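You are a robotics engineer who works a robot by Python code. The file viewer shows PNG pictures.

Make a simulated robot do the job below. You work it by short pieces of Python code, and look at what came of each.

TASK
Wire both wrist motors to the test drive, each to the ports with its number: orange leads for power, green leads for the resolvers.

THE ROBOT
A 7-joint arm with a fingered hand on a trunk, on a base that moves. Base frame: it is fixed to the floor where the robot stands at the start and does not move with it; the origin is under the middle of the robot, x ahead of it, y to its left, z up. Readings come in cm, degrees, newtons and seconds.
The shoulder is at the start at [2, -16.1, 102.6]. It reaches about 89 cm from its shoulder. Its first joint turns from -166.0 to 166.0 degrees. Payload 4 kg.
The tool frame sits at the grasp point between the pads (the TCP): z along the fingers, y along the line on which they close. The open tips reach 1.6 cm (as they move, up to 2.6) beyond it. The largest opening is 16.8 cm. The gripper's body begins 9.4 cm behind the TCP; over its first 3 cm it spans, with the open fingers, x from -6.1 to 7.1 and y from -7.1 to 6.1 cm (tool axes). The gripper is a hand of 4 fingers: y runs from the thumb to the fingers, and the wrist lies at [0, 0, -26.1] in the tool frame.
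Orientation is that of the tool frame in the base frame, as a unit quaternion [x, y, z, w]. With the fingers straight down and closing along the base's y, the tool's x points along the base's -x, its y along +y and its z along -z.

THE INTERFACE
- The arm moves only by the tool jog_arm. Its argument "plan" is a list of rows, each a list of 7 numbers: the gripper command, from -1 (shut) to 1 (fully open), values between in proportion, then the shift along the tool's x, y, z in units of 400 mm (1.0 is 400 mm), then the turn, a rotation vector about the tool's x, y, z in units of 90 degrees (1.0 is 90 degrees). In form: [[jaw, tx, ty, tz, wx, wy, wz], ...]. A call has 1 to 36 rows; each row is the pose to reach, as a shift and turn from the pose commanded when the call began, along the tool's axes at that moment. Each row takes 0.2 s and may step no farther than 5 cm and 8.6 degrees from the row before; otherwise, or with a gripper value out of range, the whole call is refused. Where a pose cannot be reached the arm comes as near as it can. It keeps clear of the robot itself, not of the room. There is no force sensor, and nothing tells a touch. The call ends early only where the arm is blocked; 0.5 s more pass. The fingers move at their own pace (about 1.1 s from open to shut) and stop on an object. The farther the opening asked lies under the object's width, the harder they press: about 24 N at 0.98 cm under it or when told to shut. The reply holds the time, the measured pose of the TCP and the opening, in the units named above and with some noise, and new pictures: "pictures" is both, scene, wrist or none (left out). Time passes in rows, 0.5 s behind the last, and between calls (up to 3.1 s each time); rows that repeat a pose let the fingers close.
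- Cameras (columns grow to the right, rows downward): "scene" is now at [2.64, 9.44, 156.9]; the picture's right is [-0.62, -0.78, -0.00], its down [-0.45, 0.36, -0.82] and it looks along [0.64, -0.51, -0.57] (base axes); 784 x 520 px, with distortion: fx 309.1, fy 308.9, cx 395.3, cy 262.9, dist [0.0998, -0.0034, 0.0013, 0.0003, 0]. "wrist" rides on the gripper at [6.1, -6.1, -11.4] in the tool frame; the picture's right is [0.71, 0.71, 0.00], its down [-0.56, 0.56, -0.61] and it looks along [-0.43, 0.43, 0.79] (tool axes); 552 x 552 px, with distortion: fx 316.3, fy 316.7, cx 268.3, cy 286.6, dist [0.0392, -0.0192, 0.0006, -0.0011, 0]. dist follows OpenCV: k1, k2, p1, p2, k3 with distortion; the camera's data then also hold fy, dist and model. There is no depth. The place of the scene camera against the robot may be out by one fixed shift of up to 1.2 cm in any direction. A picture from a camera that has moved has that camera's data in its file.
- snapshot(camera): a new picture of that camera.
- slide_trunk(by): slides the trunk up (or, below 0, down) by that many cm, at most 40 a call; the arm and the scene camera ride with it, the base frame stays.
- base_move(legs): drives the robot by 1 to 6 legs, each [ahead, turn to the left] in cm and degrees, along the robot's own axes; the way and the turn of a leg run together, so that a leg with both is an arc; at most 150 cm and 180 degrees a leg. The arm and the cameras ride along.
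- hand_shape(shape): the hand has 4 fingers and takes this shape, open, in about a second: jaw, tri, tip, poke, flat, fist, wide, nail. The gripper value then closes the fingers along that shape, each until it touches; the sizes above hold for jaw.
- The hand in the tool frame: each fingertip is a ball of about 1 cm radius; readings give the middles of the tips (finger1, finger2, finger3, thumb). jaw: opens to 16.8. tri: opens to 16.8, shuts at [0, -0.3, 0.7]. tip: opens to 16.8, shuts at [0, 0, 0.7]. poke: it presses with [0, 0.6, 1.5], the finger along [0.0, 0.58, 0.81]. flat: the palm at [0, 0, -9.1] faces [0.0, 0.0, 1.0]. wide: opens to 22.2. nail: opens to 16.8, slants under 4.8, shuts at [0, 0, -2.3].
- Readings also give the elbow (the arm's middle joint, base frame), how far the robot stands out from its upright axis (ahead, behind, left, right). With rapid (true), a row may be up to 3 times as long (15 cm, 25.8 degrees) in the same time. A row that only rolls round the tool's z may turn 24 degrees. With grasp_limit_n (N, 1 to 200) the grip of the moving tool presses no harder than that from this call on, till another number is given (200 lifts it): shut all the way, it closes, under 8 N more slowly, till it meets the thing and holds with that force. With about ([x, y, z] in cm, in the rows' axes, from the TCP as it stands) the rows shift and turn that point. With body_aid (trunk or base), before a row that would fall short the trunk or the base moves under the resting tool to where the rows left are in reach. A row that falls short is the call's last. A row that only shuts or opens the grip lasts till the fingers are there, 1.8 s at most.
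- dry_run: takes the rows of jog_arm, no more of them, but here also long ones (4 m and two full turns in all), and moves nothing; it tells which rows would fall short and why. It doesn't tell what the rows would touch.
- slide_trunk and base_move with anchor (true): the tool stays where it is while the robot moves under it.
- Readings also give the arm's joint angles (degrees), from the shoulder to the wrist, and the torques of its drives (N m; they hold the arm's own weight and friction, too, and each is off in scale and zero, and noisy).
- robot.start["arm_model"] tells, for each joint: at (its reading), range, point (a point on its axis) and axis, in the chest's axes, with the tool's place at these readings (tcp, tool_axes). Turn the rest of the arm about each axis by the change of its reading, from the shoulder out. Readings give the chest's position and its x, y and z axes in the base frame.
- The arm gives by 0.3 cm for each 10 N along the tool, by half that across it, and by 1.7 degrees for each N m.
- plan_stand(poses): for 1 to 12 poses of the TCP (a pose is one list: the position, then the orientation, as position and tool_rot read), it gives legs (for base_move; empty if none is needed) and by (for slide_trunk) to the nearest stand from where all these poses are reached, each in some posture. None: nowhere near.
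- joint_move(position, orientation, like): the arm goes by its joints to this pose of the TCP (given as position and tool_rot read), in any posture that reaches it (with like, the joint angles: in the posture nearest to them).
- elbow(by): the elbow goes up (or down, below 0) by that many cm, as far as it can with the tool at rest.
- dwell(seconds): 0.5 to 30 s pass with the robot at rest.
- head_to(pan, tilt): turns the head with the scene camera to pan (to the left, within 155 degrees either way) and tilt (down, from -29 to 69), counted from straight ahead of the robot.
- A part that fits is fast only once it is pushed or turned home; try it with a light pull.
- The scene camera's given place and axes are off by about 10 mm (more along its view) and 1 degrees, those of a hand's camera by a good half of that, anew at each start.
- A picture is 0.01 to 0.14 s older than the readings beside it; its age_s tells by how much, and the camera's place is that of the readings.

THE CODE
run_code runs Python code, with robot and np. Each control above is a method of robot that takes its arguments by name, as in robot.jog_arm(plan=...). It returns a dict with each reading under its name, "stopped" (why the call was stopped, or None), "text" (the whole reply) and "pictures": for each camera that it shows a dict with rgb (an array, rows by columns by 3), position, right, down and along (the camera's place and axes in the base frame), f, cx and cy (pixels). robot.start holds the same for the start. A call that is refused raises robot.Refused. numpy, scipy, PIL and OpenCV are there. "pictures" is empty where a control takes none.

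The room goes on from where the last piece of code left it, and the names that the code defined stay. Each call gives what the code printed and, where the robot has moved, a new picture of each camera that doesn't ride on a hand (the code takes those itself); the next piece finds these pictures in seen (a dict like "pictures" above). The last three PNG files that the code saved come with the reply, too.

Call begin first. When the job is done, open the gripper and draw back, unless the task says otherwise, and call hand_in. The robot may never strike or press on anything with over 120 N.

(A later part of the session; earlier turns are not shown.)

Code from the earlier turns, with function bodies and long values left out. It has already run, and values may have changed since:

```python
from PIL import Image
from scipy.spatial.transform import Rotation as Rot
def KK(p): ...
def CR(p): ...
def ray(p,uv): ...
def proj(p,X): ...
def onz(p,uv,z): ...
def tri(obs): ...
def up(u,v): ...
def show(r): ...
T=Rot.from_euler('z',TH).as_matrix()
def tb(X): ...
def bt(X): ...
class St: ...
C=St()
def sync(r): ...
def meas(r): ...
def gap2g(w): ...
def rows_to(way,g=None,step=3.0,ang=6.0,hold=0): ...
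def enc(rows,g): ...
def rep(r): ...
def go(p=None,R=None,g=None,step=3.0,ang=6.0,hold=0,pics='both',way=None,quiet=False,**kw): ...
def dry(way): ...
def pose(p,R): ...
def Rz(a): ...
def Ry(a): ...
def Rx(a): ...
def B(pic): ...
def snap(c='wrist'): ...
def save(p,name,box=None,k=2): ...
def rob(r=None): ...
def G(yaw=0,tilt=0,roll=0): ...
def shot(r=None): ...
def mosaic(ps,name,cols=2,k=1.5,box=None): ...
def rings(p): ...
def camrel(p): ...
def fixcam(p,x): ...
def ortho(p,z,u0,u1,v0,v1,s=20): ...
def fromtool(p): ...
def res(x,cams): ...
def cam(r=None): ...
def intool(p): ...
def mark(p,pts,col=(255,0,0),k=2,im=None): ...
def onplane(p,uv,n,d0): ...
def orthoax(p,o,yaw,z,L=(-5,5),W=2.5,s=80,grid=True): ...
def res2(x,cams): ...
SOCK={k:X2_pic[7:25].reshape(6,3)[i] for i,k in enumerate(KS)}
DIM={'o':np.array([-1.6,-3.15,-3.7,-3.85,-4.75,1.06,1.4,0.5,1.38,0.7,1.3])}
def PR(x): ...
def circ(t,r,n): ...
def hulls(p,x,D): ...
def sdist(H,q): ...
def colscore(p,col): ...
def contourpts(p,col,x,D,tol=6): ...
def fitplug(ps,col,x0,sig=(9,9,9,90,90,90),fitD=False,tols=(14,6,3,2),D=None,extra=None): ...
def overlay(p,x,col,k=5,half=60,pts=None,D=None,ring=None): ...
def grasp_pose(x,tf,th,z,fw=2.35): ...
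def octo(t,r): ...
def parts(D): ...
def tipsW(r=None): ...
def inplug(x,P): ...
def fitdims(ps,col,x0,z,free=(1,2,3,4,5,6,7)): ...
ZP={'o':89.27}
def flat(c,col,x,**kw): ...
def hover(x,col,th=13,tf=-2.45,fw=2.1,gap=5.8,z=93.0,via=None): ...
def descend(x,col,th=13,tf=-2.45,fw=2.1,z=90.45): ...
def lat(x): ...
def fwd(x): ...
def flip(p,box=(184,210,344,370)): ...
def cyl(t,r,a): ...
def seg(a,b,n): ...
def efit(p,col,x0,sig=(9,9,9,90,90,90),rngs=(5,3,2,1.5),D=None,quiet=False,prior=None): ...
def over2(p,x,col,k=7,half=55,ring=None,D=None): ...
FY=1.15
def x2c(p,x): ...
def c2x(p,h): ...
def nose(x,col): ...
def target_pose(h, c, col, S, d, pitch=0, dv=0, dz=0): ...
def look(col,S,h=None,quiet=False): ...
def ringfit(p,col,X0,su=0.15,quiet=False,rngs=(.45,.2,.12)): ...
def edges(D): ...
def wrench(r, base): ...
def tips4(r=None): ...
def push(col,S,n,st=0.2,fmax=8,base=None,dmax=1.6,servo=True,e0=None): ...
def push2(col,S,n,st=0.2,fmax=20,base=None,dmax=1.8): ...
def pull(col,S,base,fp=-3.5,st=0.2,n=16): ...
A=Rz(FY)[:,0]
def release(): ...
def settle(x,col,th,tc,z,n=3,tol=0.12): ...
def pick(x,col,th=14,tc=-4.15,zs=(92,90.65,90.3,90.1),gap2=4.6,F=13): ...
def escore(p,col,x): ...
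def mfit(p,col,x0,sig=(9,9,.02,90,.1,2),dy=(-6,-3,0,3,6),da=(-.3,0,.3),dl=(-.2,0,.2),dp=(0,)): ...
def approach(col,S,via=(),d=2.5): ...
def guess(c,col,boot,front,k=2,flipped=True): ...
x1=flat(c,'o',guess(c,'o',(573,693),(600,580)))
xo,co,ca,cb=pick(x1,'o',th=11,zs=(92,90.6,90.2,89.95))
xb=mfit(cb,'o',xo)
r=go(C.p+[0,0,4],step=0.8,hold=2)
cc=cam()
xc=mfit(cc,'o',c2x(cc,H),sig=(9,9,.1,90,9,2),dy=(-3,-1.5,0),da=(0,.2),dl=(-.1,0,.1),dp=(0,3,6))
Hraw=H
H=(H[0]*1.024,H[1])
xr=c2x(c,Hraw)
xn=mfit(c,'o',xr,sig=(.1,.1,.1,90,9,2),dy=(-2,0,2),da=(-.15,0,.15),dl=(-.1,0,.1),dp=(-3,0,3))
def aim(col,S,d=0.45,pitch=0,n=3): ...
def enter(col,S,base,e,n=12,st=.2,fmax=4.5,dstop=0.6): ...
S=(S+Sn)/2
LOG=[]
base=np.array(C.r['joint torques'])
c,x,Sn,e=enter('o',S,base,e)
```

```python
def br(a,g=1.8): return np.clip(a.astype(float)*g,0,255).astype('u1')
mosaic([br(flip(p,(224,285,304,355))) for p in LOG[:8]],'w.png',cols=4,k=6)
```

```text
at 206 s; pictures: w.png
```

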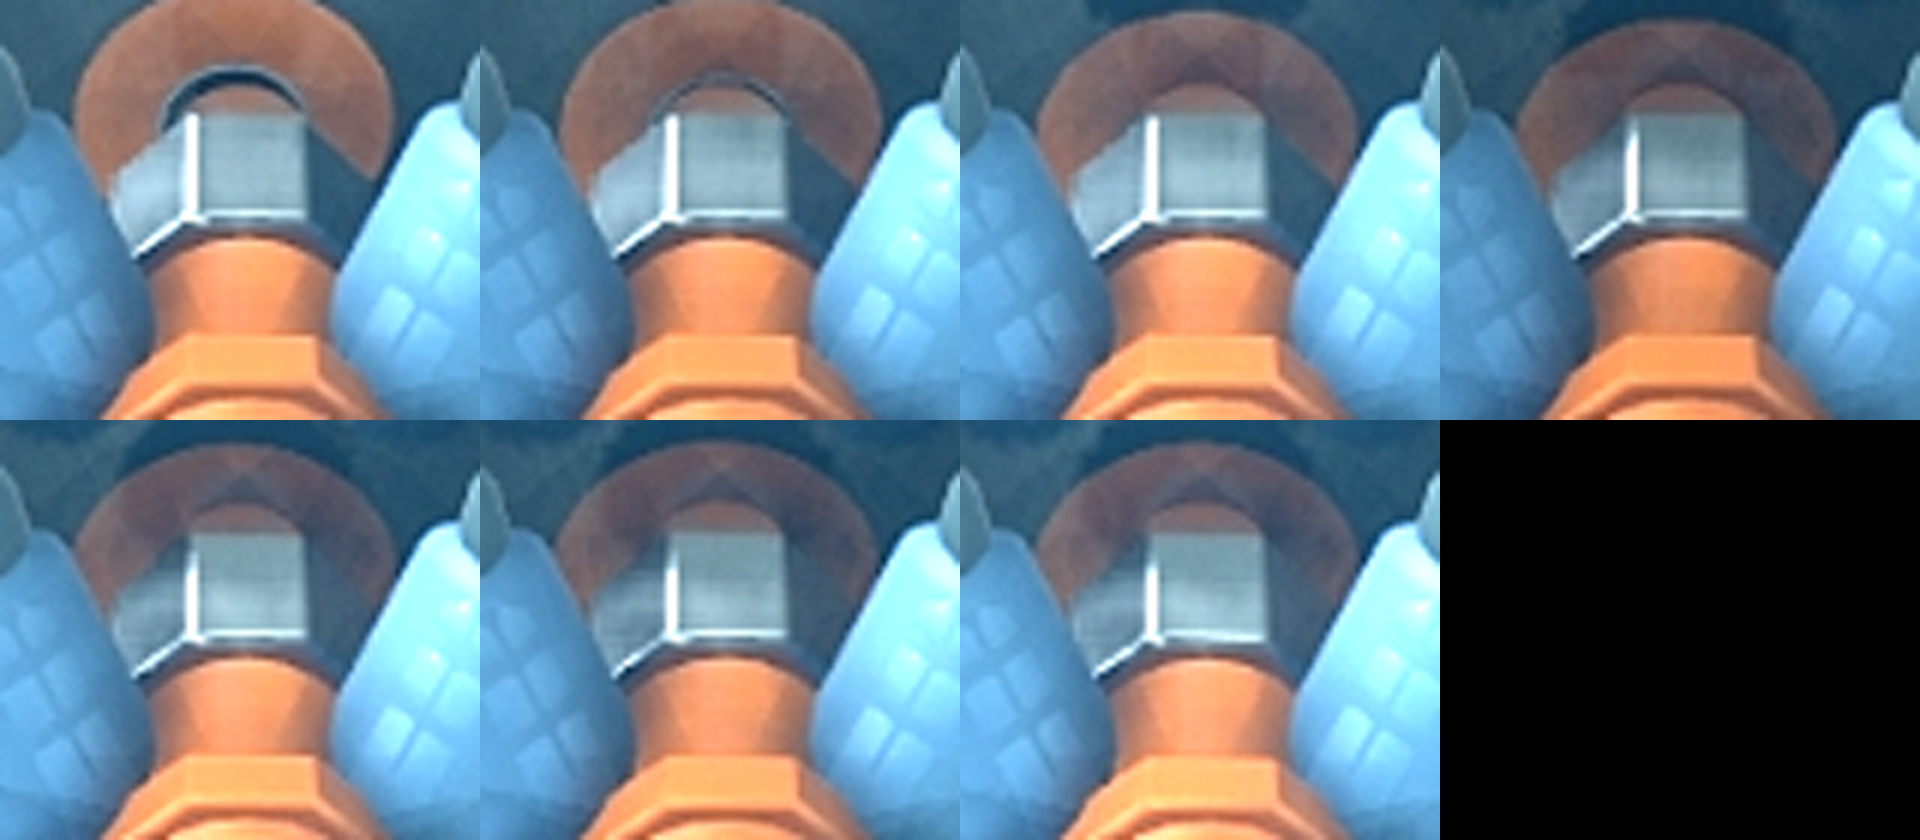

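```python
def rescale(H,c,col,S,target=0.0):
    x=c2x(c,H);n=nose(x,col);k=((S-c['position'])@A+target-(n-x[:3])@A)/((x[:3]-c['position'])@A);print('scale',k);return (H[0]*k,H[1])
cc=LOG[5];Sc=ringfit(cc,'o',S,su=.05) if 0 else S
H=rescale(H,LOG[5],'o',S,0.04)
r=go(C.p-A*1.1,step=.4,hold=2)
c,x,Sn,e=aim('o',S,pitch=1.5);print((nose(x,'o')-meas(C.r)[0])@A)
LOG=[c];base=np.array(C.r['joint torques'])
c,x,Sn,e=enter('o',S,base,e)
def seq(n=8): mosaic([br(flip(p,(224,285,304,355)),1.7) for p in LOG[-n:]],'w.png',cols=4,k=5)
seq()
```

```text
scale 0.9680877221581395
t 207 p [83.92 -4.22 95.05] err [ 0.11 -0.01 -0.09] aerr [-0.02 -0.18 -0.07] gap 1.91 J [35, -52, 19, 105, 4, 47, -32] 
nose-port [-0.34 -0.02 -0.09] yaw/pitch [1.17 1.46] tips [ 1.35  2.47 -2.48 -1.34] tq [-0.13, 0.14, -14.82, -6.24, 0.1, -0.21, 0.01]
nose-port [-0.43 -0.06  0.04] yaw/pitch [1.15 1.44] tips [ 1.35  2.47 -2.48 -1.34] tq [-0.17, -0.22, -14.97, -6.46, 0.17, -0.19, -0.01]
nose-port [-0.43 -0.06  0.04] yaw/pitch [1.15 1.44] tips [ 1.35  2.47 -2.48 -1.34] tq [-0.17, -0.22, -14.97, -6.46, 0.17, -0.19, -0.01]
5.42174021616456
 0 cmd [84.25 -4.18 94.77] nose [-0.28  0.06 -0.1 ] pitch 1.3 F -0.1 [-0.28  0.14  0.06 -0.08  0.08  0.03  0.  ] [ 1.35  2.47 -2.48 -1.34]
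 1 cmd [84.45 -4.21 94.82] nose [-0.11 -0.08 -0.04] pitch 1.4 F -0.2 [-0.23  0.23  0.21 -0.09 -0.1   0.06 -0.05] [ 1.35  2.47 -2.48 -1.34]
 2 cmd [84.65 -4.16 94.85] nose [-0.08 -0.02  0.09] pitch 1.3 F 1.8 [-0.09  0.32 -0.74 -0.61  0.11 -0.46 -0.02] [ 1.35  2.47 -2.48 -1.34]
 3 cmd [84.85 -4.14 94.8 ] nose [ 0.06 -0.04 -0.09] pitch 1.2 F 6.4 [-0.33  0.51 -1.89 -2.3   0.27 -1.62 -0.02] [ 1.35  2.23 -2.48 -1.34]
at 210 s; pictures: scene, w.png
```

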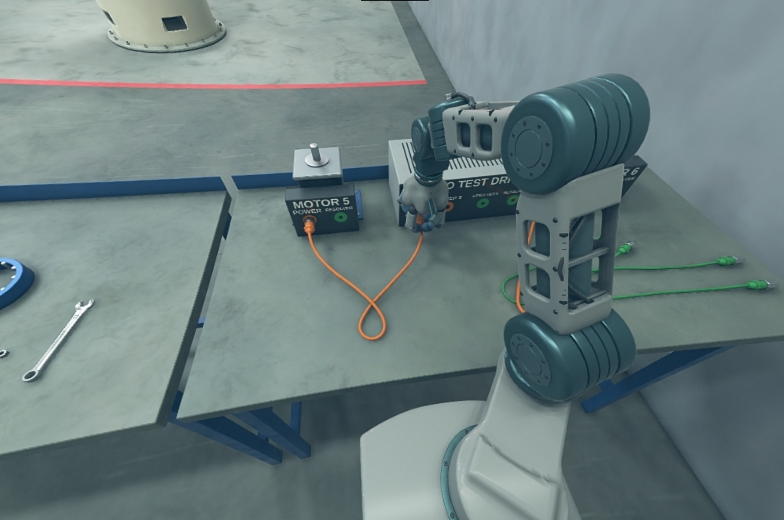

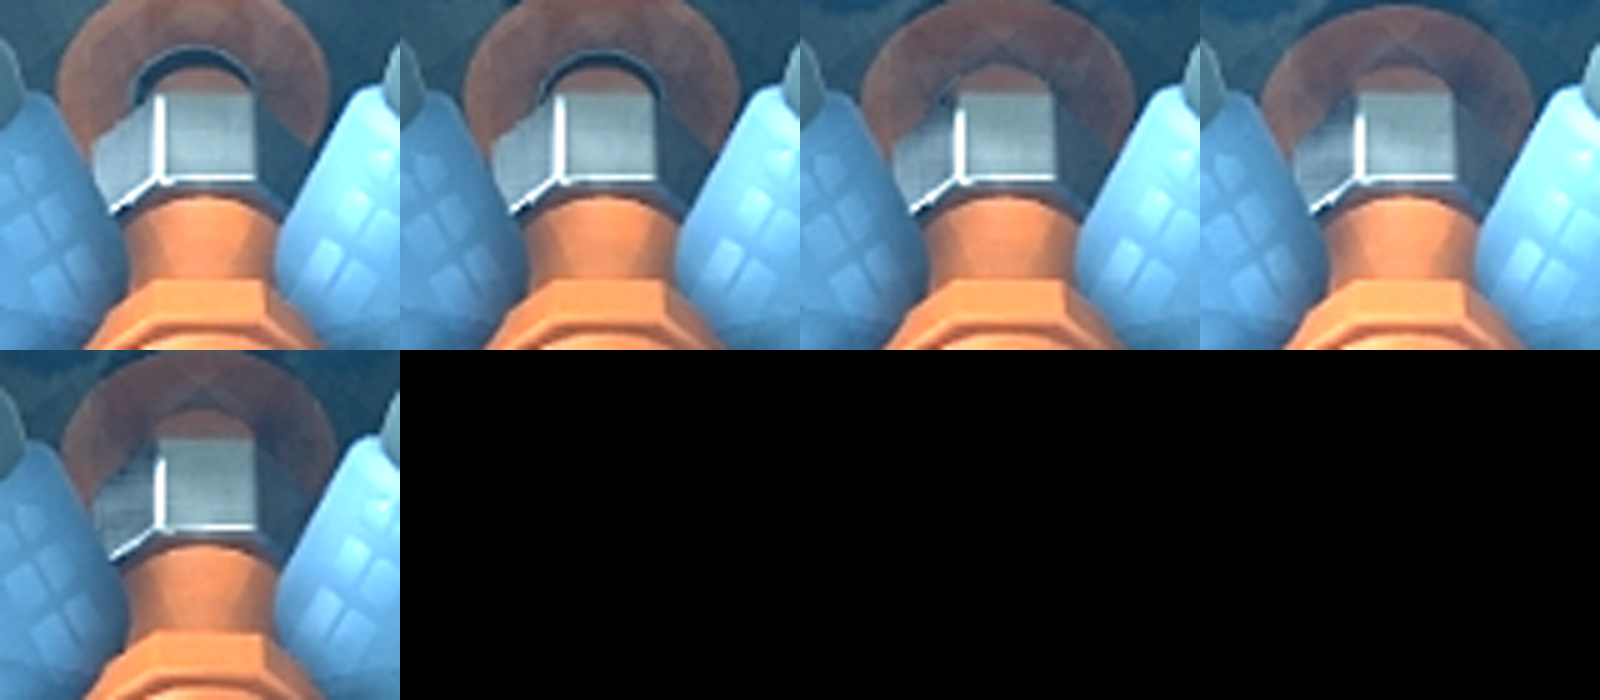

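```python
def step(d,col,S,base,tag=''):
    r=go(C.p+Rz(FY)@np.array(d,float),hold=1,quiet=True,step=.4)
    c=cam();x=c2x(c,H);F=wrench(r,base);LOG.append(c);e=Rz(FY).T@(nose(x,col)-S)
    print(tag,'cmd',C.p,'nose',e,'pitch %.1f F %.1f'%(x[4],F),np.array(r['joint torques'])-base,tips4());return F,e
step([-.6,0,0],'o',S,base);step([0,0,-.2],'o',S,base)
for i in range(6):
    F,e=step([.15,0,0],'o',S,base)
    if F>4 or e[0]>.5: break
seq()
```

```text
cmd [84.25 -4.15 94.8 ] nose [-0.14  0.03  0.15] pitch 1.6 F 0.3 [ 0.12 -0.3   0.05  0.26  0.   -0.07  0.04] [ 1.35  2.47 -2.48 -1.34]
 cmd [84.25 -4.15 94.6 ] nose [-0.17 -0.05 -0.26] pitch 1.4 F 0.1 [ 0.05 -0.06  0.14  0.19 -0.12 -0.03  0.02] [ 1.35  2.47 -2.48 -1.34]
 cmd [84.4  -4.15 94.6 ] nose [-0.11  0.08 -0.21] pitch 1.4 F -0.3 [-0.28  0.06 -0.17  0.07  0.05  0.07 -0.01] [ 1.35  2.47 -2.48 -1.34]
 cmd [84.55 -4.15 94.6 ] nose [ 0.14 -0.   -0.28] pitch 1.5 F -0.4 [-0.51  0.42  0.04 -0.2  -0.07  0.09 -0.04] [ 1.35  2.47 -2.48 -1.34]
 cmd [84.7  -4.14 94.6 ] nose [ 0.21  0.   -0.19] pitch 1.4 F 0.3 [-0.56  0.46  0.02 -0.26 -0.04 -0.07 -0.06] [ 1.35  2.47 -2.48 -1.34]
 cmd [84.85 -4.14 94.6 ] nose [ 0.2  -0.02 -0.21] pitch 1.4 F 2.1 [-0.53  0.41 -0.51 -1.   -0.21 -0.54 -0.08] [ 1.35  2.47 -2.48 -1.34]
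 cmd [85.   -4.14 94.6 ] nose [ 0.37  0.03 -0.2 ] pitch 1.3 F 3.5 [-0.74 -0.08 -1.14 -1.56 -0.07 -0.89 -0.05] [ 1.35  2.47 -2.48 -1.34]
 cmd [85.15 -4.13 94.6 ] nose [ 0.44 -0.05 -0.18] pitch 1.2 F 4.4 [-0.81  0.48 -1.08 -2.34  0.08 -1.13 -0.04] [ 1.35  2.33 -2.48 -1.34]
at 215 s; pictures: scene, w.png
```

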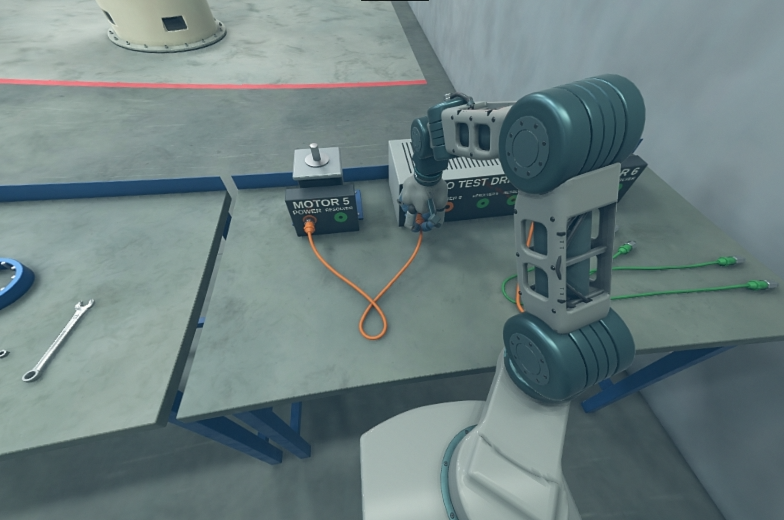

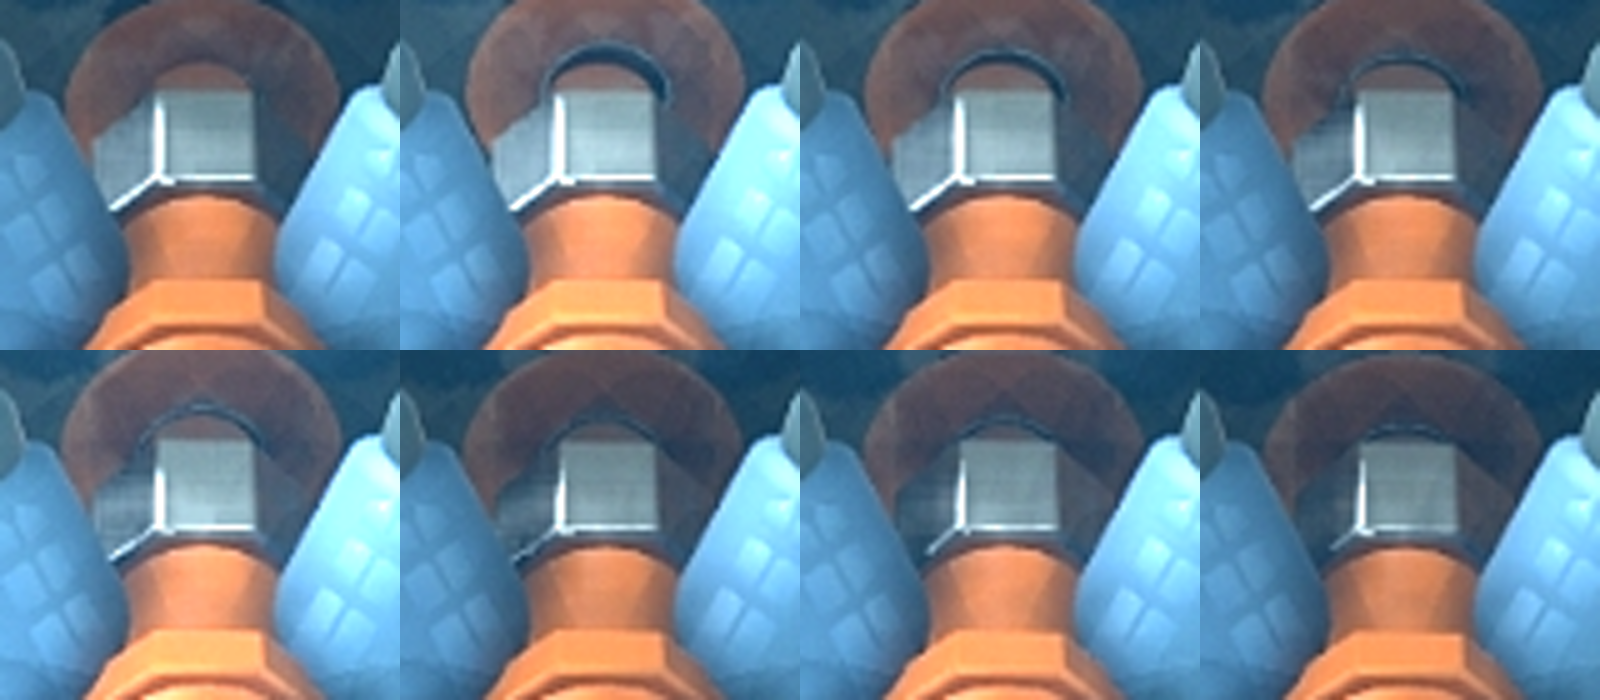

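```python
def lean(deg,col,S,base,back=2.3):
    x=c2x(cam(),H);piv=x[:3]-PR(x)[:,0]*back+(C.p-meas(C.r)[0]);dR=Rz(FY)@Ry(-deg)@Rz(-FY)
    r=go(piv+dR@(C.p-piv),dR@C.R,ang=1.5,hold=1,quiet=True);return step([0,0,0],col,S,base,'lean')
for i in range(2): F,e=step([.2,0,0],'o',S,base)
lean(4,'o',S,base)
for i in range(10):
    F,e=step([.2,0,0],'o',S,base)
    if F>19: break
mosaic([br(flip(p,(214,230,314,360)),1.4) for p in LOG[-10:]],'w.png',cols=5,k=3.6)
```

```text
cmd [85.35 -4.13 94.6 ] nose [ 0.69 -0.01 -0.23] pitch 1.2 F 4.1 [-0.65  0.58 -0.98 -2.03 -0.02 -1.04 -0.1 ] [ 1.35  2.33 -2.48 -1.34]
 cmd [85.55 -4.13 94.6 ] nose [ 0.7 -0.  -0.3] pitch 1.1 F 7.2 [-0.77  0.81 -1.61 -3.55  0.15 -1.83 -0.08] [ 1.35  2.33 -2.48 -1.34]
lean cmd [85.49 -4.13 94.47] nose [0.79 0.02 0.09] pitch 5.1 F 5.5 [-0.29  0.53 -0.87 -2.37  0.28 -1.4  -0.03] [ 1.35  2.44 -2.48 -1.34]
 cmd [85.69 -4.12 94.47] nose [0.72 0.02 0.  ] pitch 4.9 F 8.9 [-0.52  0.54 -2.26 -3.69  0.4  -2.26 -0.01] [ 1.35  2.33 -2.48 -1.34]
 cmd [85.89 -4.12 94.47] nose [ 0.83  0.14 -0.08] pitch 4.7 F 12.3 [-0.59  1.34 -3.11 -5.58  0.71 -3.13 -0.05] [ 1.35  2.33 -2.38 -1.34]
 cmd [86.09 -4.12 94.47] nose [ 0.85 -0.05 -0.02] pitch 4.5 F 16.3 [-0.8   1.52 -3.7  -7.3   0.83 -4.16 -0.06] [ 1.35  2.33 -2.38 -1.34]
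 cmd [86.29 -4.11 94.47] nose [ 0.89 -0.06 -0.03] pitch 4.4 F 18.2 [-0.69  1.97 -3.74 -8.4   1.   -4.65 -0.1 ] [ 1.35  2.33 -2.38 -1.53]
 cmd [86.49 -4.11 94.47] nose [ 0.97 -0.04 -0.03] pitch 4.3 F 21.1 [-0.52  2.28 -4.54 -9.43  1.32 -5.39 -0.07] [ 1.35  2.33 -2.38 -1.53]
at 221 s; pictures: scene, w.png
```

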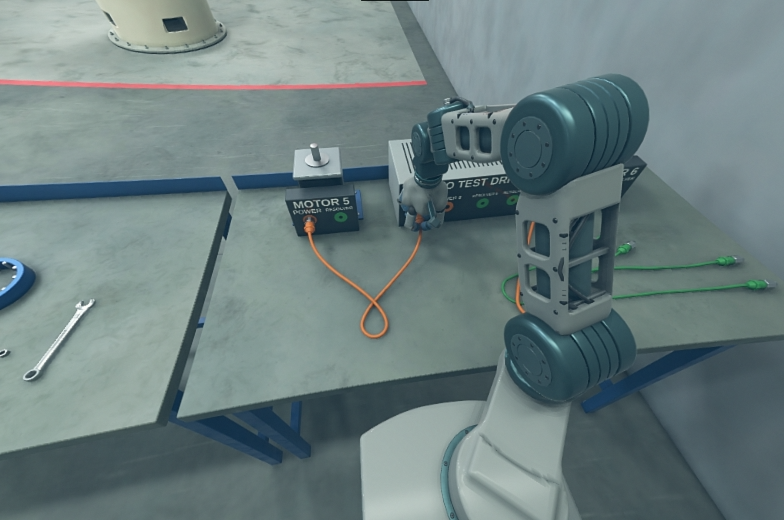

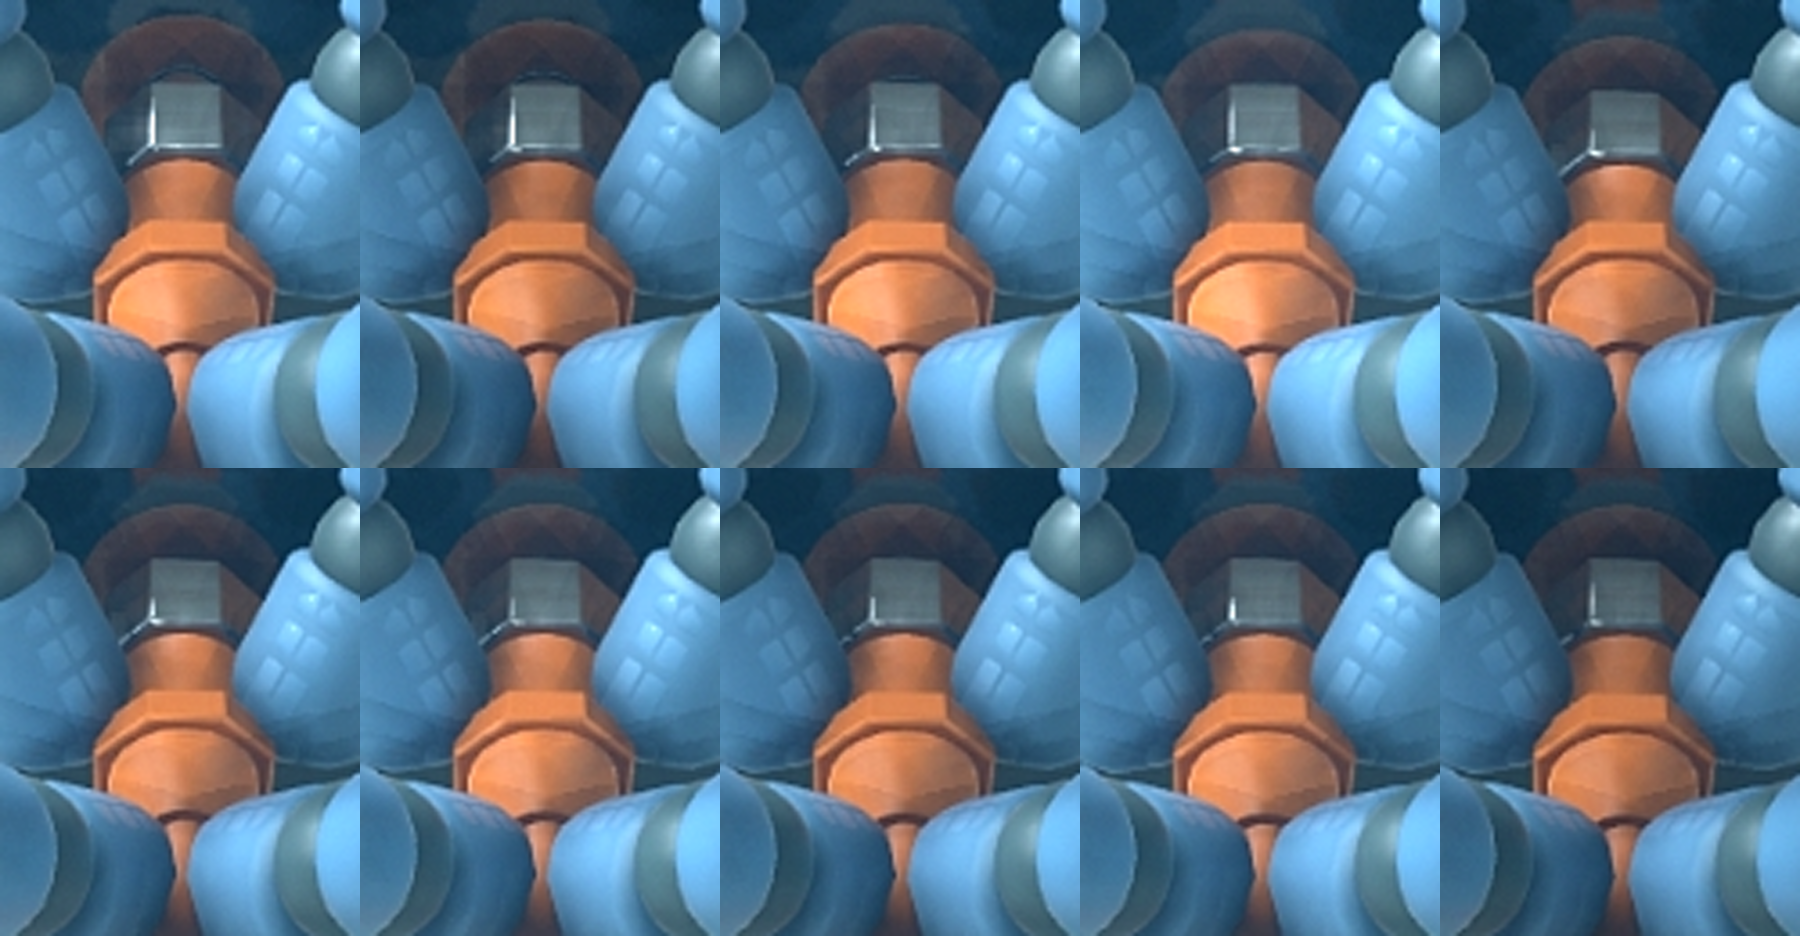

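```python
AM=robot.start['arm_model']
def jac(r):
    q=np.radians(np.array(r['joint angles'])-AM['at']);Rr=np.eye(3);t=np.zeros(3);P=[];Ax=[]
    for i in range(7):
        p=Rr@np.array(AM['point'][i])+t;a=Rr@np.array(AM['axis'][i]);P.append(p);Ax.append(a)
        dR=Rot.from_rotvec(a*q[i]).as_matrix();Rr=dR@Rr;t=dR@(t-p)+p
    tcp=Rr@np.array(AM['tcp'])+t;Cx=T.T@np.array(r['chest axes']).T
    return (np.array(P)-tcp)@Cx.T,np.array(Ax)@Cx.T
def force(r,base,off=np.array([4.5,0,-.7])):
    P,Ax=jac(r);J=np.c_[np.cross(Ax,(off-P)/100),Ax];d=np.array(r['joint torques'])-base
    sg=np.array([.35,.35,.35,.25,.12,.1,.04]);M=np.r_[J/sg[:,None],np.c_[np.zeros((3,3)),np.eye(3)/.2]]
    return np.linalg.lstsq(M,np.r_[d/sg,0,0,0],rcond=None)[0]
def step(d,col,S,base,tag=''):
    r=go(C.p+Rz(FY)@np.array(d,float),hold=1,quiet=True,step=.4)
    c=cam();x=c2x(c,H);w=force(r,base);LOG.append(c);e=Rz(FY).T@(nose(x,col)-S)
    print(tag,'cmd',C.p,'nose',e,'pitch %.1f'%x[4],'F',np.round(w[:3],1),'M',w[3:],tips4());return w[0],e
print(force(C.r,base))
step([-.7,0,0],'o',S,base)
lean(-2.5,'o',S,base)
```

```text
[20.95  0.49  3.59 -0.15  0.2   0.01]
 cmd [85.79 -4.12 94.47] nose [0.95 0.03 0.09] pitch 4.9 F [10.1  0.6  1.2] M [-0.06  0.05 -0.01] [ 1.35  2.33 -2.38 -1.46]
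lean cmd [85.82 -4.12 94.55] nose [ 1.04  0.   -0.21] pitch 2.4 F [8.9 0.2 2.6] M [-0.06 -0.01 -0.02] [ 1.35  2.33 -2.38 -1.47]
at 222 s; pictures: scene
```

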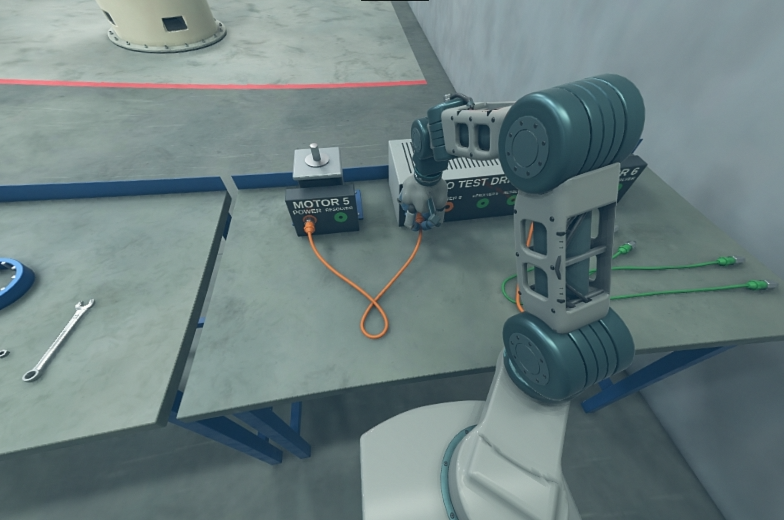

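```python
step([0,0,-.08],'o',S,base)
for i in range(6):
    F,e=step([.2,0,0],'o',S,base)
    if F>19: break
def seq2(n=10): mosaic([br(flip(p,(214,230,314,360)),1.4) for p in LOG[-n:]],'w.png',cols=5,k=3.6)
seq2()
```

```text
cmd [85.82 -4.12 94.47] nose [ 0.87  0.07 -0.2 ] pitch 2.4 F [ 9.3  0.7 -0. ] M [-0.06 -0.03 -0.05] [ 1.35  2.33 -2.38 -1.45]
 cmd [86.02 -4.12 94.47] nose [ 1.07  0.   -0.13] pitch 2.4 F [12.   0.2  1.6] M [-0.05  0.04  0.02] [ 1.35  2.33 -2.38 -1.47]
 cmd [86.22 -4.11 94.47] nose [ 1.01 -0.08 -0.21] pitch 2.2 F [16.1  0.6  1.5] M [-0.12  0.18 -0.02] [ 1.35  2.33 -2.38 -1.47]
 cmd [86.42 -4.11 94.47] nose [ 1.04 -0.04 -0.21] pitch 2.1 F [17.9  0.9  2.1] M [-0.11  0.16  0.01] [ 1.35  2.33 -2.38 -1.47]
 cmd [86.62 -4.1  94.47] nose [ 1.07 -0.03 -0.22] pitch 2.0 F [20.9  0.8  1.9] M [-0.08  0.03 -0.01] [ 1.35  2.33 -2.38 -1.47]
at 225 s; pictures: scene, w.png
```

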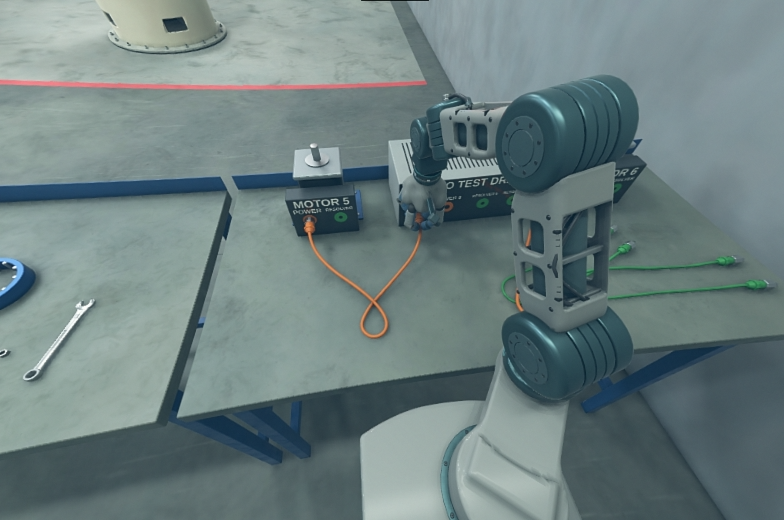

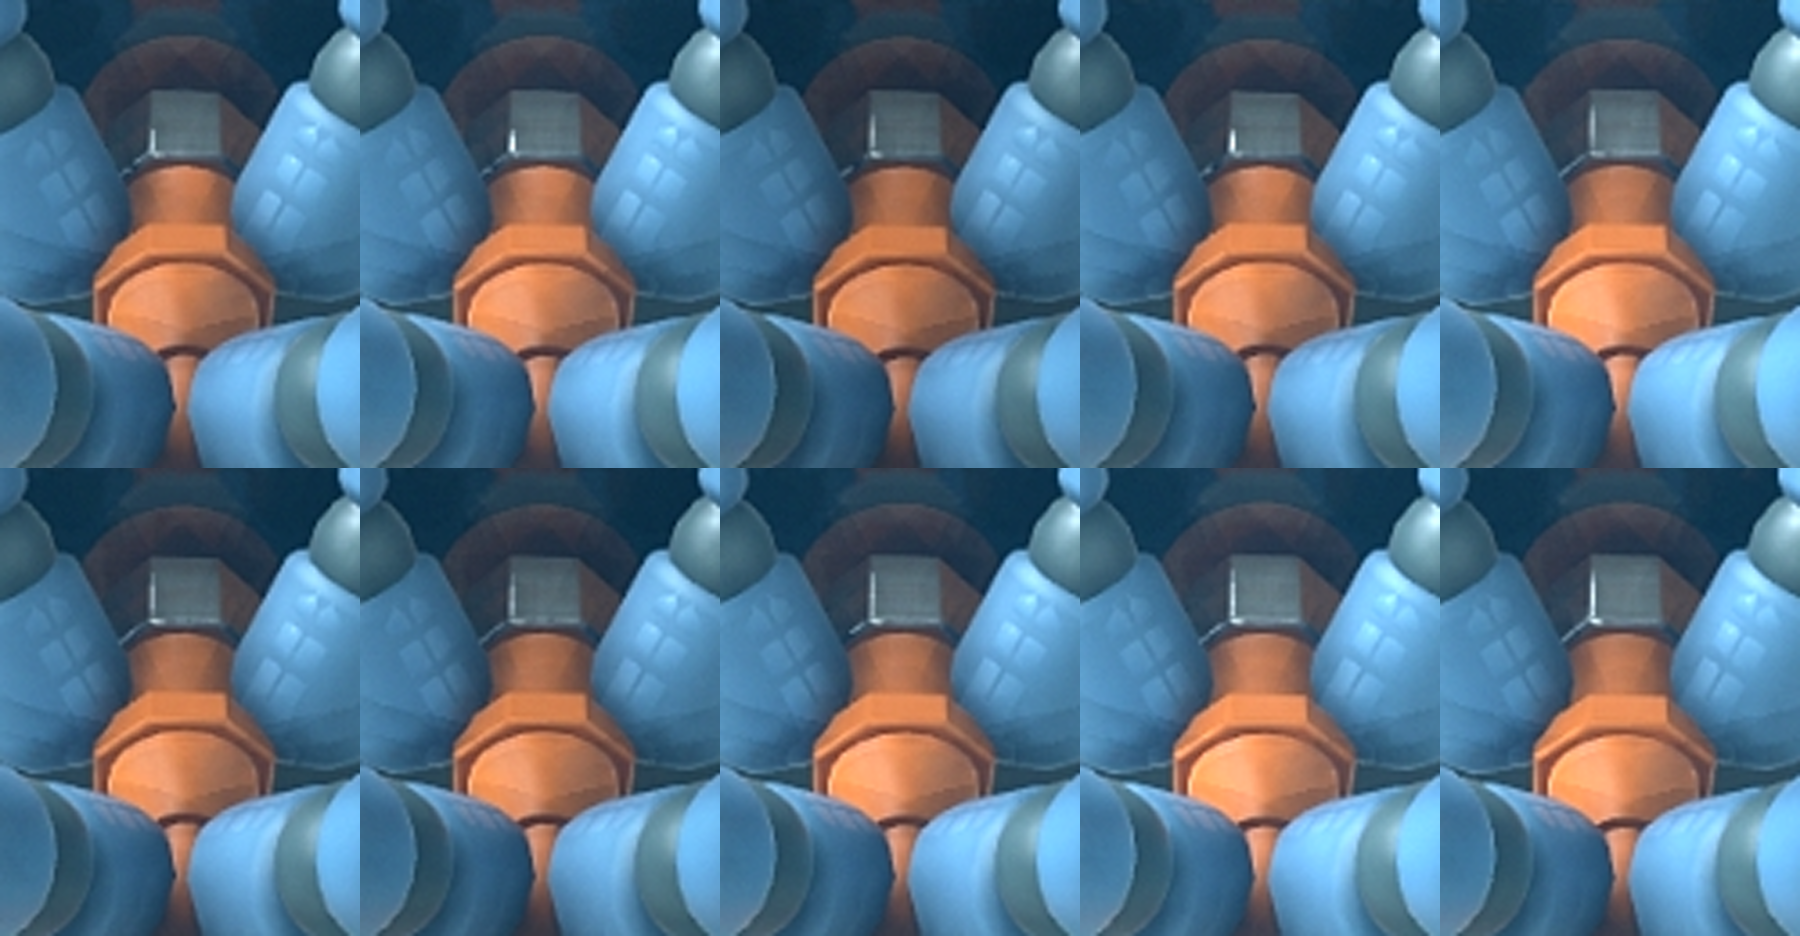

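```python
def tilt_now(): return np.degrees(np.arcsin(meas(C.r)[1][:,2]@A))
print(tilt_now(),meas(C.r)[0])
step([-1.2,0,0],'o',S,base)
r=go(C.p-A*0.25,g=gap2g(5.0),hold=3);c=cam();LOG.append(c);print(tips4(),force(r,base))
Sn=S.copy()
xs_=mfit(c,'o',np.r_[S-A*.45,FY,0,0],sig=(9,9,.1,90,3,4),dy=(-2,0,2),da=(-.2,0,.2),dl=(-.1,0,.1));print(inplug(xs_,tipsW()),inplug(xs_,meas(r)[0]))
Image.fromarray(over2(c,xs_,'o',ring=S,half=70)).save('w.png')
```

```text
9.352146515947016 [85.64 -4.07 94.5 ]
 cmd [85.42 -4.13 94.47] nose [ 0.98 -0.11 -0.13] pitch 2.7 F [ 2.9  0.2 -0.2] M [0.08 0.1  0.07] [ 1.35  2.33 -2.38 -1.44]
t 227 p [85.24 -4.2  94.27] err [ 0.08 -0.07 -0.2 ] aerr [ 0.04 -0.11  0.17] gap 5.2 J [36, -53, 22, 102, 4, 45, -32] 
[ 3.53  3.52 -3.51 -3.49] [ 0.17  0.22 -0.78  0.04  0.01 -0.  ]
mfit [89.3  -4.2  93.99  0.27  2.73  1.68] score [2423, 2422, 2423, 2423, 2423, 2423]
[[-6.46  2.48 -0.54]
 [-1.52  2.56  0.05]
 [-1.43 -2.4   0.16]
 [-6.35 -2.5  -0.46]] [-4.04  0.02  0.48]
at 227 s; pictures: scene, w.png
```

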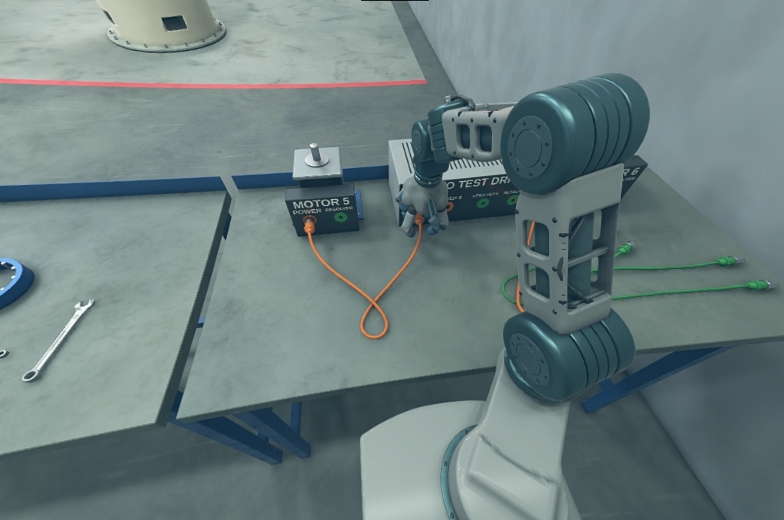

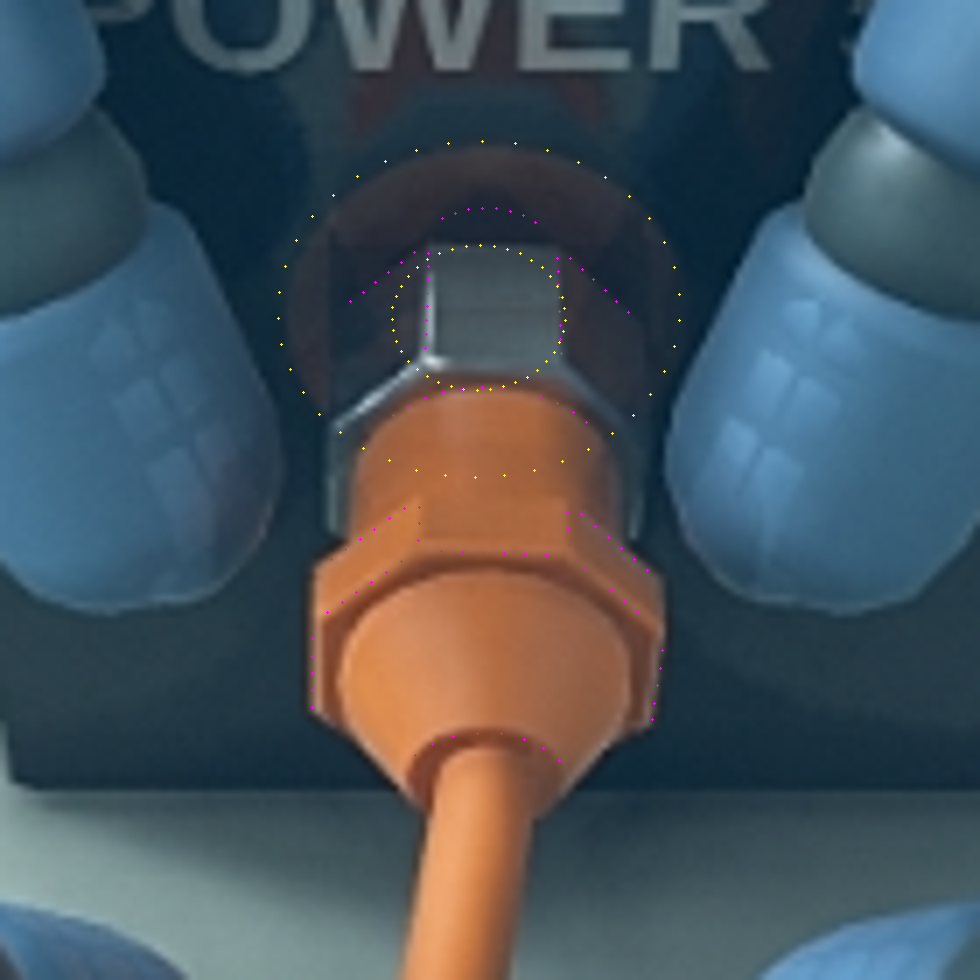

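```python
def regrip(x,col,th=16,tc=-4.15,hz=0.55):
    for i in range(2):
        p=x[:3]+PR(x)[:,0]*tc+[0,0,hz];e=meas(C.r)[0]-C.p
        r=go(p-e,G(x[3]*.5+FY*.5,th),step=.4,ang=2,hold=1,quiet=True);c=cam()
        x=mfit(c,col,x,sig=(9,9,.08,3,2,4),dy=(0,),da=(-.15,0,.15),dl=(-.1,0,.1));print(inplug(x,meas(r)[0]),force(r,base)[:3])
    r=go(g=-1,hold=5,grasp_limit_n=8,quiet=True);print(tips4())
    r=go(g=-1,hold=2,grasp_limit_n=12,quiet=True);c=cam();LOG.append(c);print(r['fingertips'],force(r,base))
    x=mfit(c,col,x,sig=(9,9,.08,3,2,4),dy=(0,),da=(-.15,0,.15),dl=(-.1,0,.1));return x2c(c,x)
H=regrip(xs_,'o')
for i in range(10):
    F,e=step([.2,0,0],'o',S,base)
    if F>19: break
seq2()
```

```text
mfit [89.14 -4.15 93.98  0.19  2.31  1.86] score [2313, 2308, 2310, 2308, 2306, 2306]
[-3.99 -0.01  0.64] [ 1.54  0.2  -2.66]
mfit [89.21 -4.1  93.94  0.17  2.75  2.11] score [2153, 2153, 2156, 2156, 2152, 2154]
[-4.08 -0.13  0.5 ] [ 2.03  0.17 -3.35]
[ 1.44  2.61 -2.81 -1.45]
[[1.36, 0.03, 0.82], [0.07, 2.61, 0.58], [-2.69, 0.03, 0.68], [0.04, -1.38, 0.71]] [ 2.7  -0.37 -1.95 -0.12  0.03 -0.04]
mfit [89.23 -4.11 93.92  0.27  2.64  1.69] score [2114, 2111, 2113, 2114, 2107, 2114]
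 cmd [85.15 -4.14 94.44] nose [ 0.74 -0.01  0.02] pitch 2.5 F [ 5.2 -0.7 -1.9] M [-0.16  0.06 -0.02] [ 1.41  2.51 -2.71 -1.42]
 cmd [85.35 -4.14 94.44] nose [0.63 0.02 0.06] pitch 2.3 F [ 7.3 -0.6 -0.6] M [-0.14 -0.01 -0.02] [ 1.41  2.51 -2.55 -1.42]
 cmd [85.55 -4.13 94.44] nose [ 0.73 -0.13 -0.  ] pitch 2.4 F [ 9.3 -0.2  0.5] M [-0.06 -0.04 -0.02] [ 1.41  2.34 -2.55 -1.42]
 cmd [85.75 -4.13 94.44] nose [ 0.78 -0.07  0.03] pitch 2.2 F [13.7 -0.3  0.5] M [-0.23  0.26 -0.01] [ 1.28  2.34 -2.55 -1.42]
 cmd [85.95 -4.12 94.44] nose [ 0.88 -0.07 -0.14] pitch 2.0 F [14.4 -0.1  1.3] M [-0.18  0.18 -0.01] [ 1.28  2.34 -2.55 -1.4 ]
 cmd [86.15 -4.12 94.44] nose [ 0.92 -0.1   0.04] pitch 1.8 F [16.7  0.6  1.7] M [-0.2   0.19 -0.01] [ 1.28  2.34 -2.55 -1.4 ]
 cmd [86.35 -4.12 94.44] nose [ 1.33 -0.06 -0.01] pitch 1.9 F [14.8  0.3  0. ] M [-0.19  0.16 -0.01] [ 1.28  2.34 -2.55 -1.4 ]
 cmd [86.55 -4.11 94.44] nose [ 1.26 -0.11  0.06] pitch 1.8 F [18.9  0.7 -0.7] M [-0.12  0.25  0.04] [ 1.28  2.29 -2.55 -1.4 ]
 cmd [86.75 -4.11 94.44] nose [ 1.28 -0.11  0.05] pitch 1.7 F [20.1  0.8 -0. ] M [-0.17  0.18  0.02] [ 1.28  2.29 -2.57 -1.49]
at 239 s; pictures: scene, w.png
```

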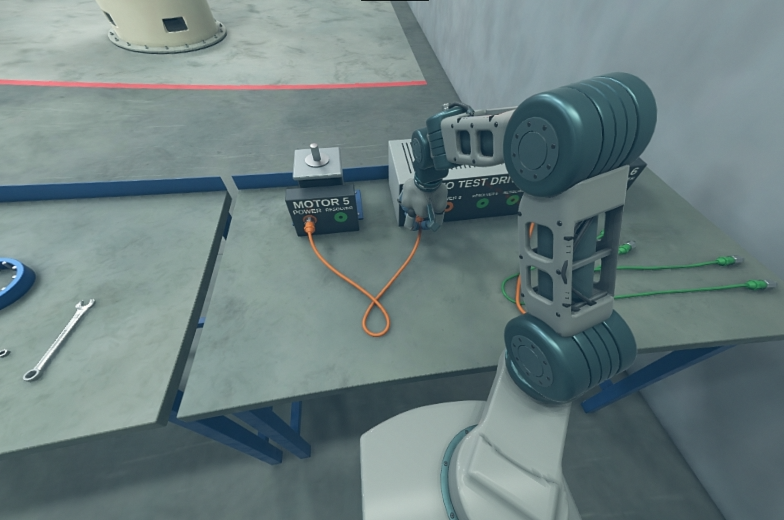

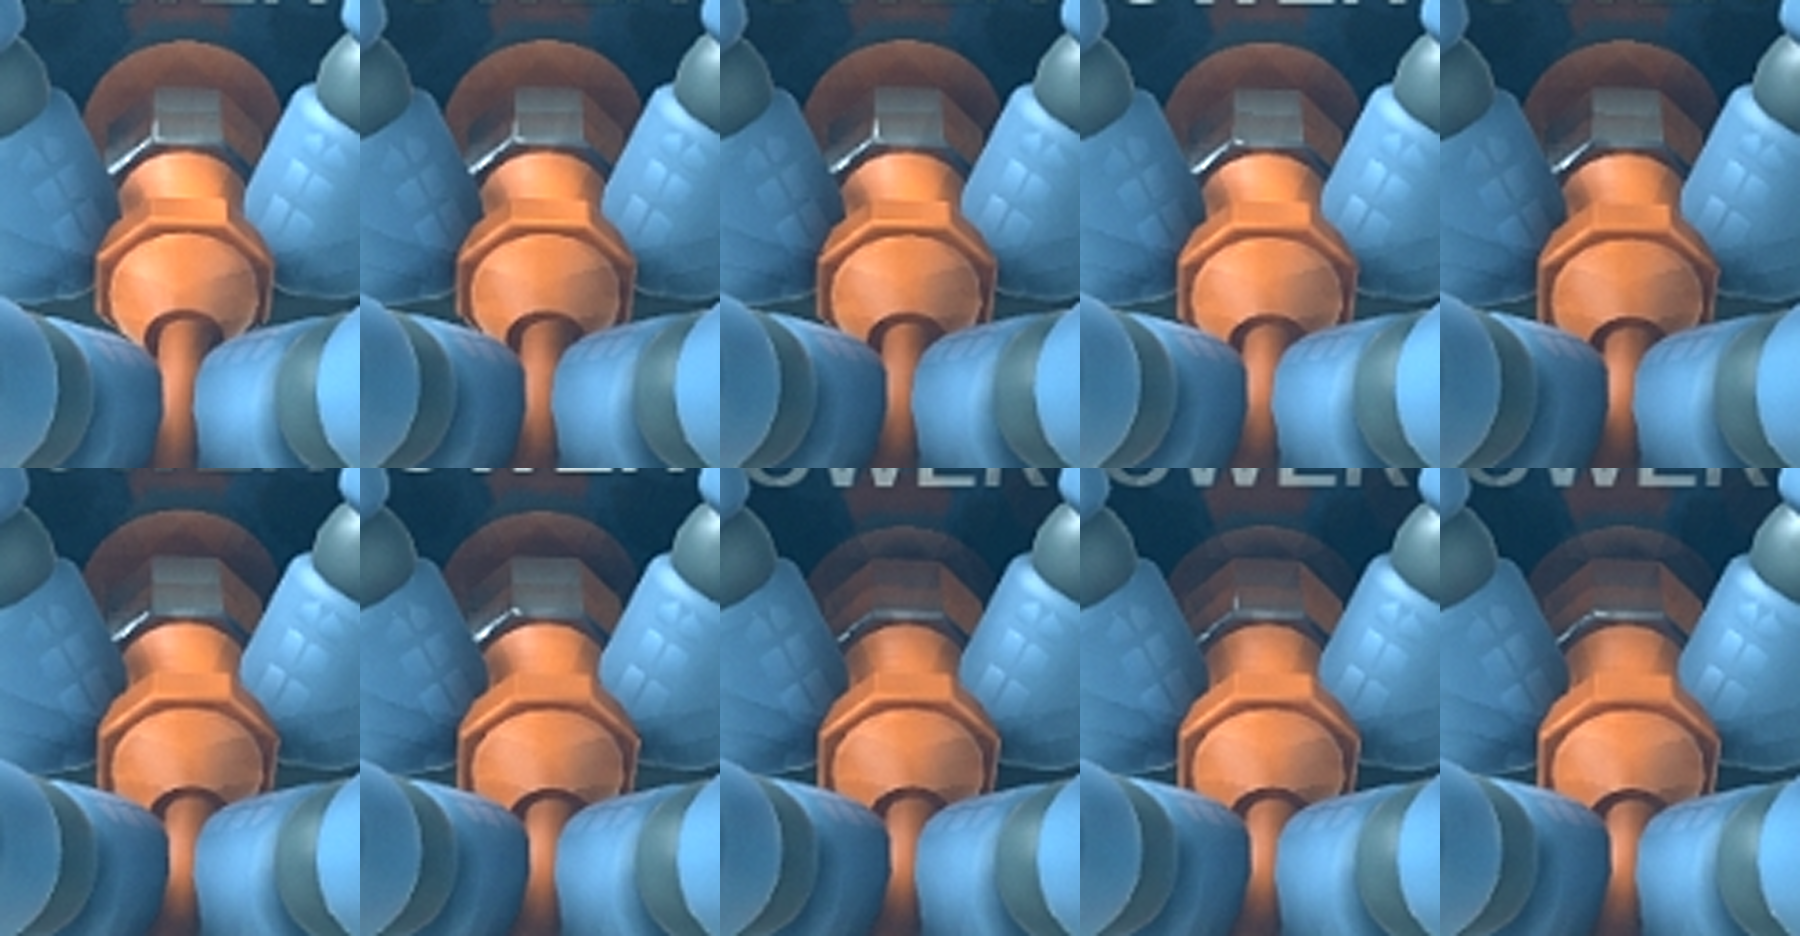

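```python
def test_release(col,S,base,F):
    F,e=step([-max(F-3,0)/16,0,0],col,S,base)
    for i in range(8):
        F,e=step([-.2,0,0],col,S,base)
        if F<-3.5 or e[0]<0.7: break
    held=F<-3.5
    F,e=step([(8-F)/16,0,0],col,S,base);F,e=step([-(F-1)/16,0,0],col,S,base)
    print('held',held)
    if not held: return
    r=go(C.p-A*0.3,g=gap2g(5.3),step=.15,hold=3,quiet=True);ca=cam()
    r=go(way=[(C.p-A*0.6+[0,0,1.5],C.R),(C.p-A*1.5+[0,0,5],C.R)],step=.8,hold=1);cb=cam()
    mosaic([flip(ca,(144,160,384,400)),flip(cb,(144,160,384,400))],'w.png',cols=2,k=3)
test_release('o',S,base,F)
```

```text
cmd [85.68 -4.13 94.44] nose [ 1.31 -0.06  0.03] pitch 2.5 F [ 4.4 -0.1 -1.6] M [-0.06 -0.15  0.04] [ 1.28  2.38 -2.65 -1.41]
 cmd [85.48 -4.13 94.44] nose [ 1.16 -0.04  0.06] pitch 2.6 F [-1.2  0.4 -2.6] M [-0.07 -0.22 -0.09] [ 1.28  2.38 -2.65 -1.41]
 cmd [85.28 -4.14 94.44] nose [1.1  0.07 0.08] pitch 2.8 F [-3.6  0.4 -3.6] M [ 0.04 -0.13 -0.02] [ 1.2   2.38 -2.61 -1.41]
 cmd [86.01 -4.12 94.44] nose [ 1.21 -0.    0.11] pitch 2.4 F [ 6.9  0.8 -1.7] M [-0.06 -0.01 -0.05] [ 1.24  2.38 -2.57 -1.39]
 cmd [85.64 -4.13 94.44] nose [1.23 0.07 0.05] pitch 2.6 F [ 4.   0.1 -2.2] M [-0.07  0.13  0.03] [ 1.24  2.38 -2.57 -1.44]
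held True
t 246 p [83.74 -4.   99.33] err [-0.1   0.16 -0.11] aerr [-0.17 -0.09 -0.17] gap 5.47 J [37, -57, 11, 108, 8, 45, -32]
at 246 s; pictures: scene, w.png
```

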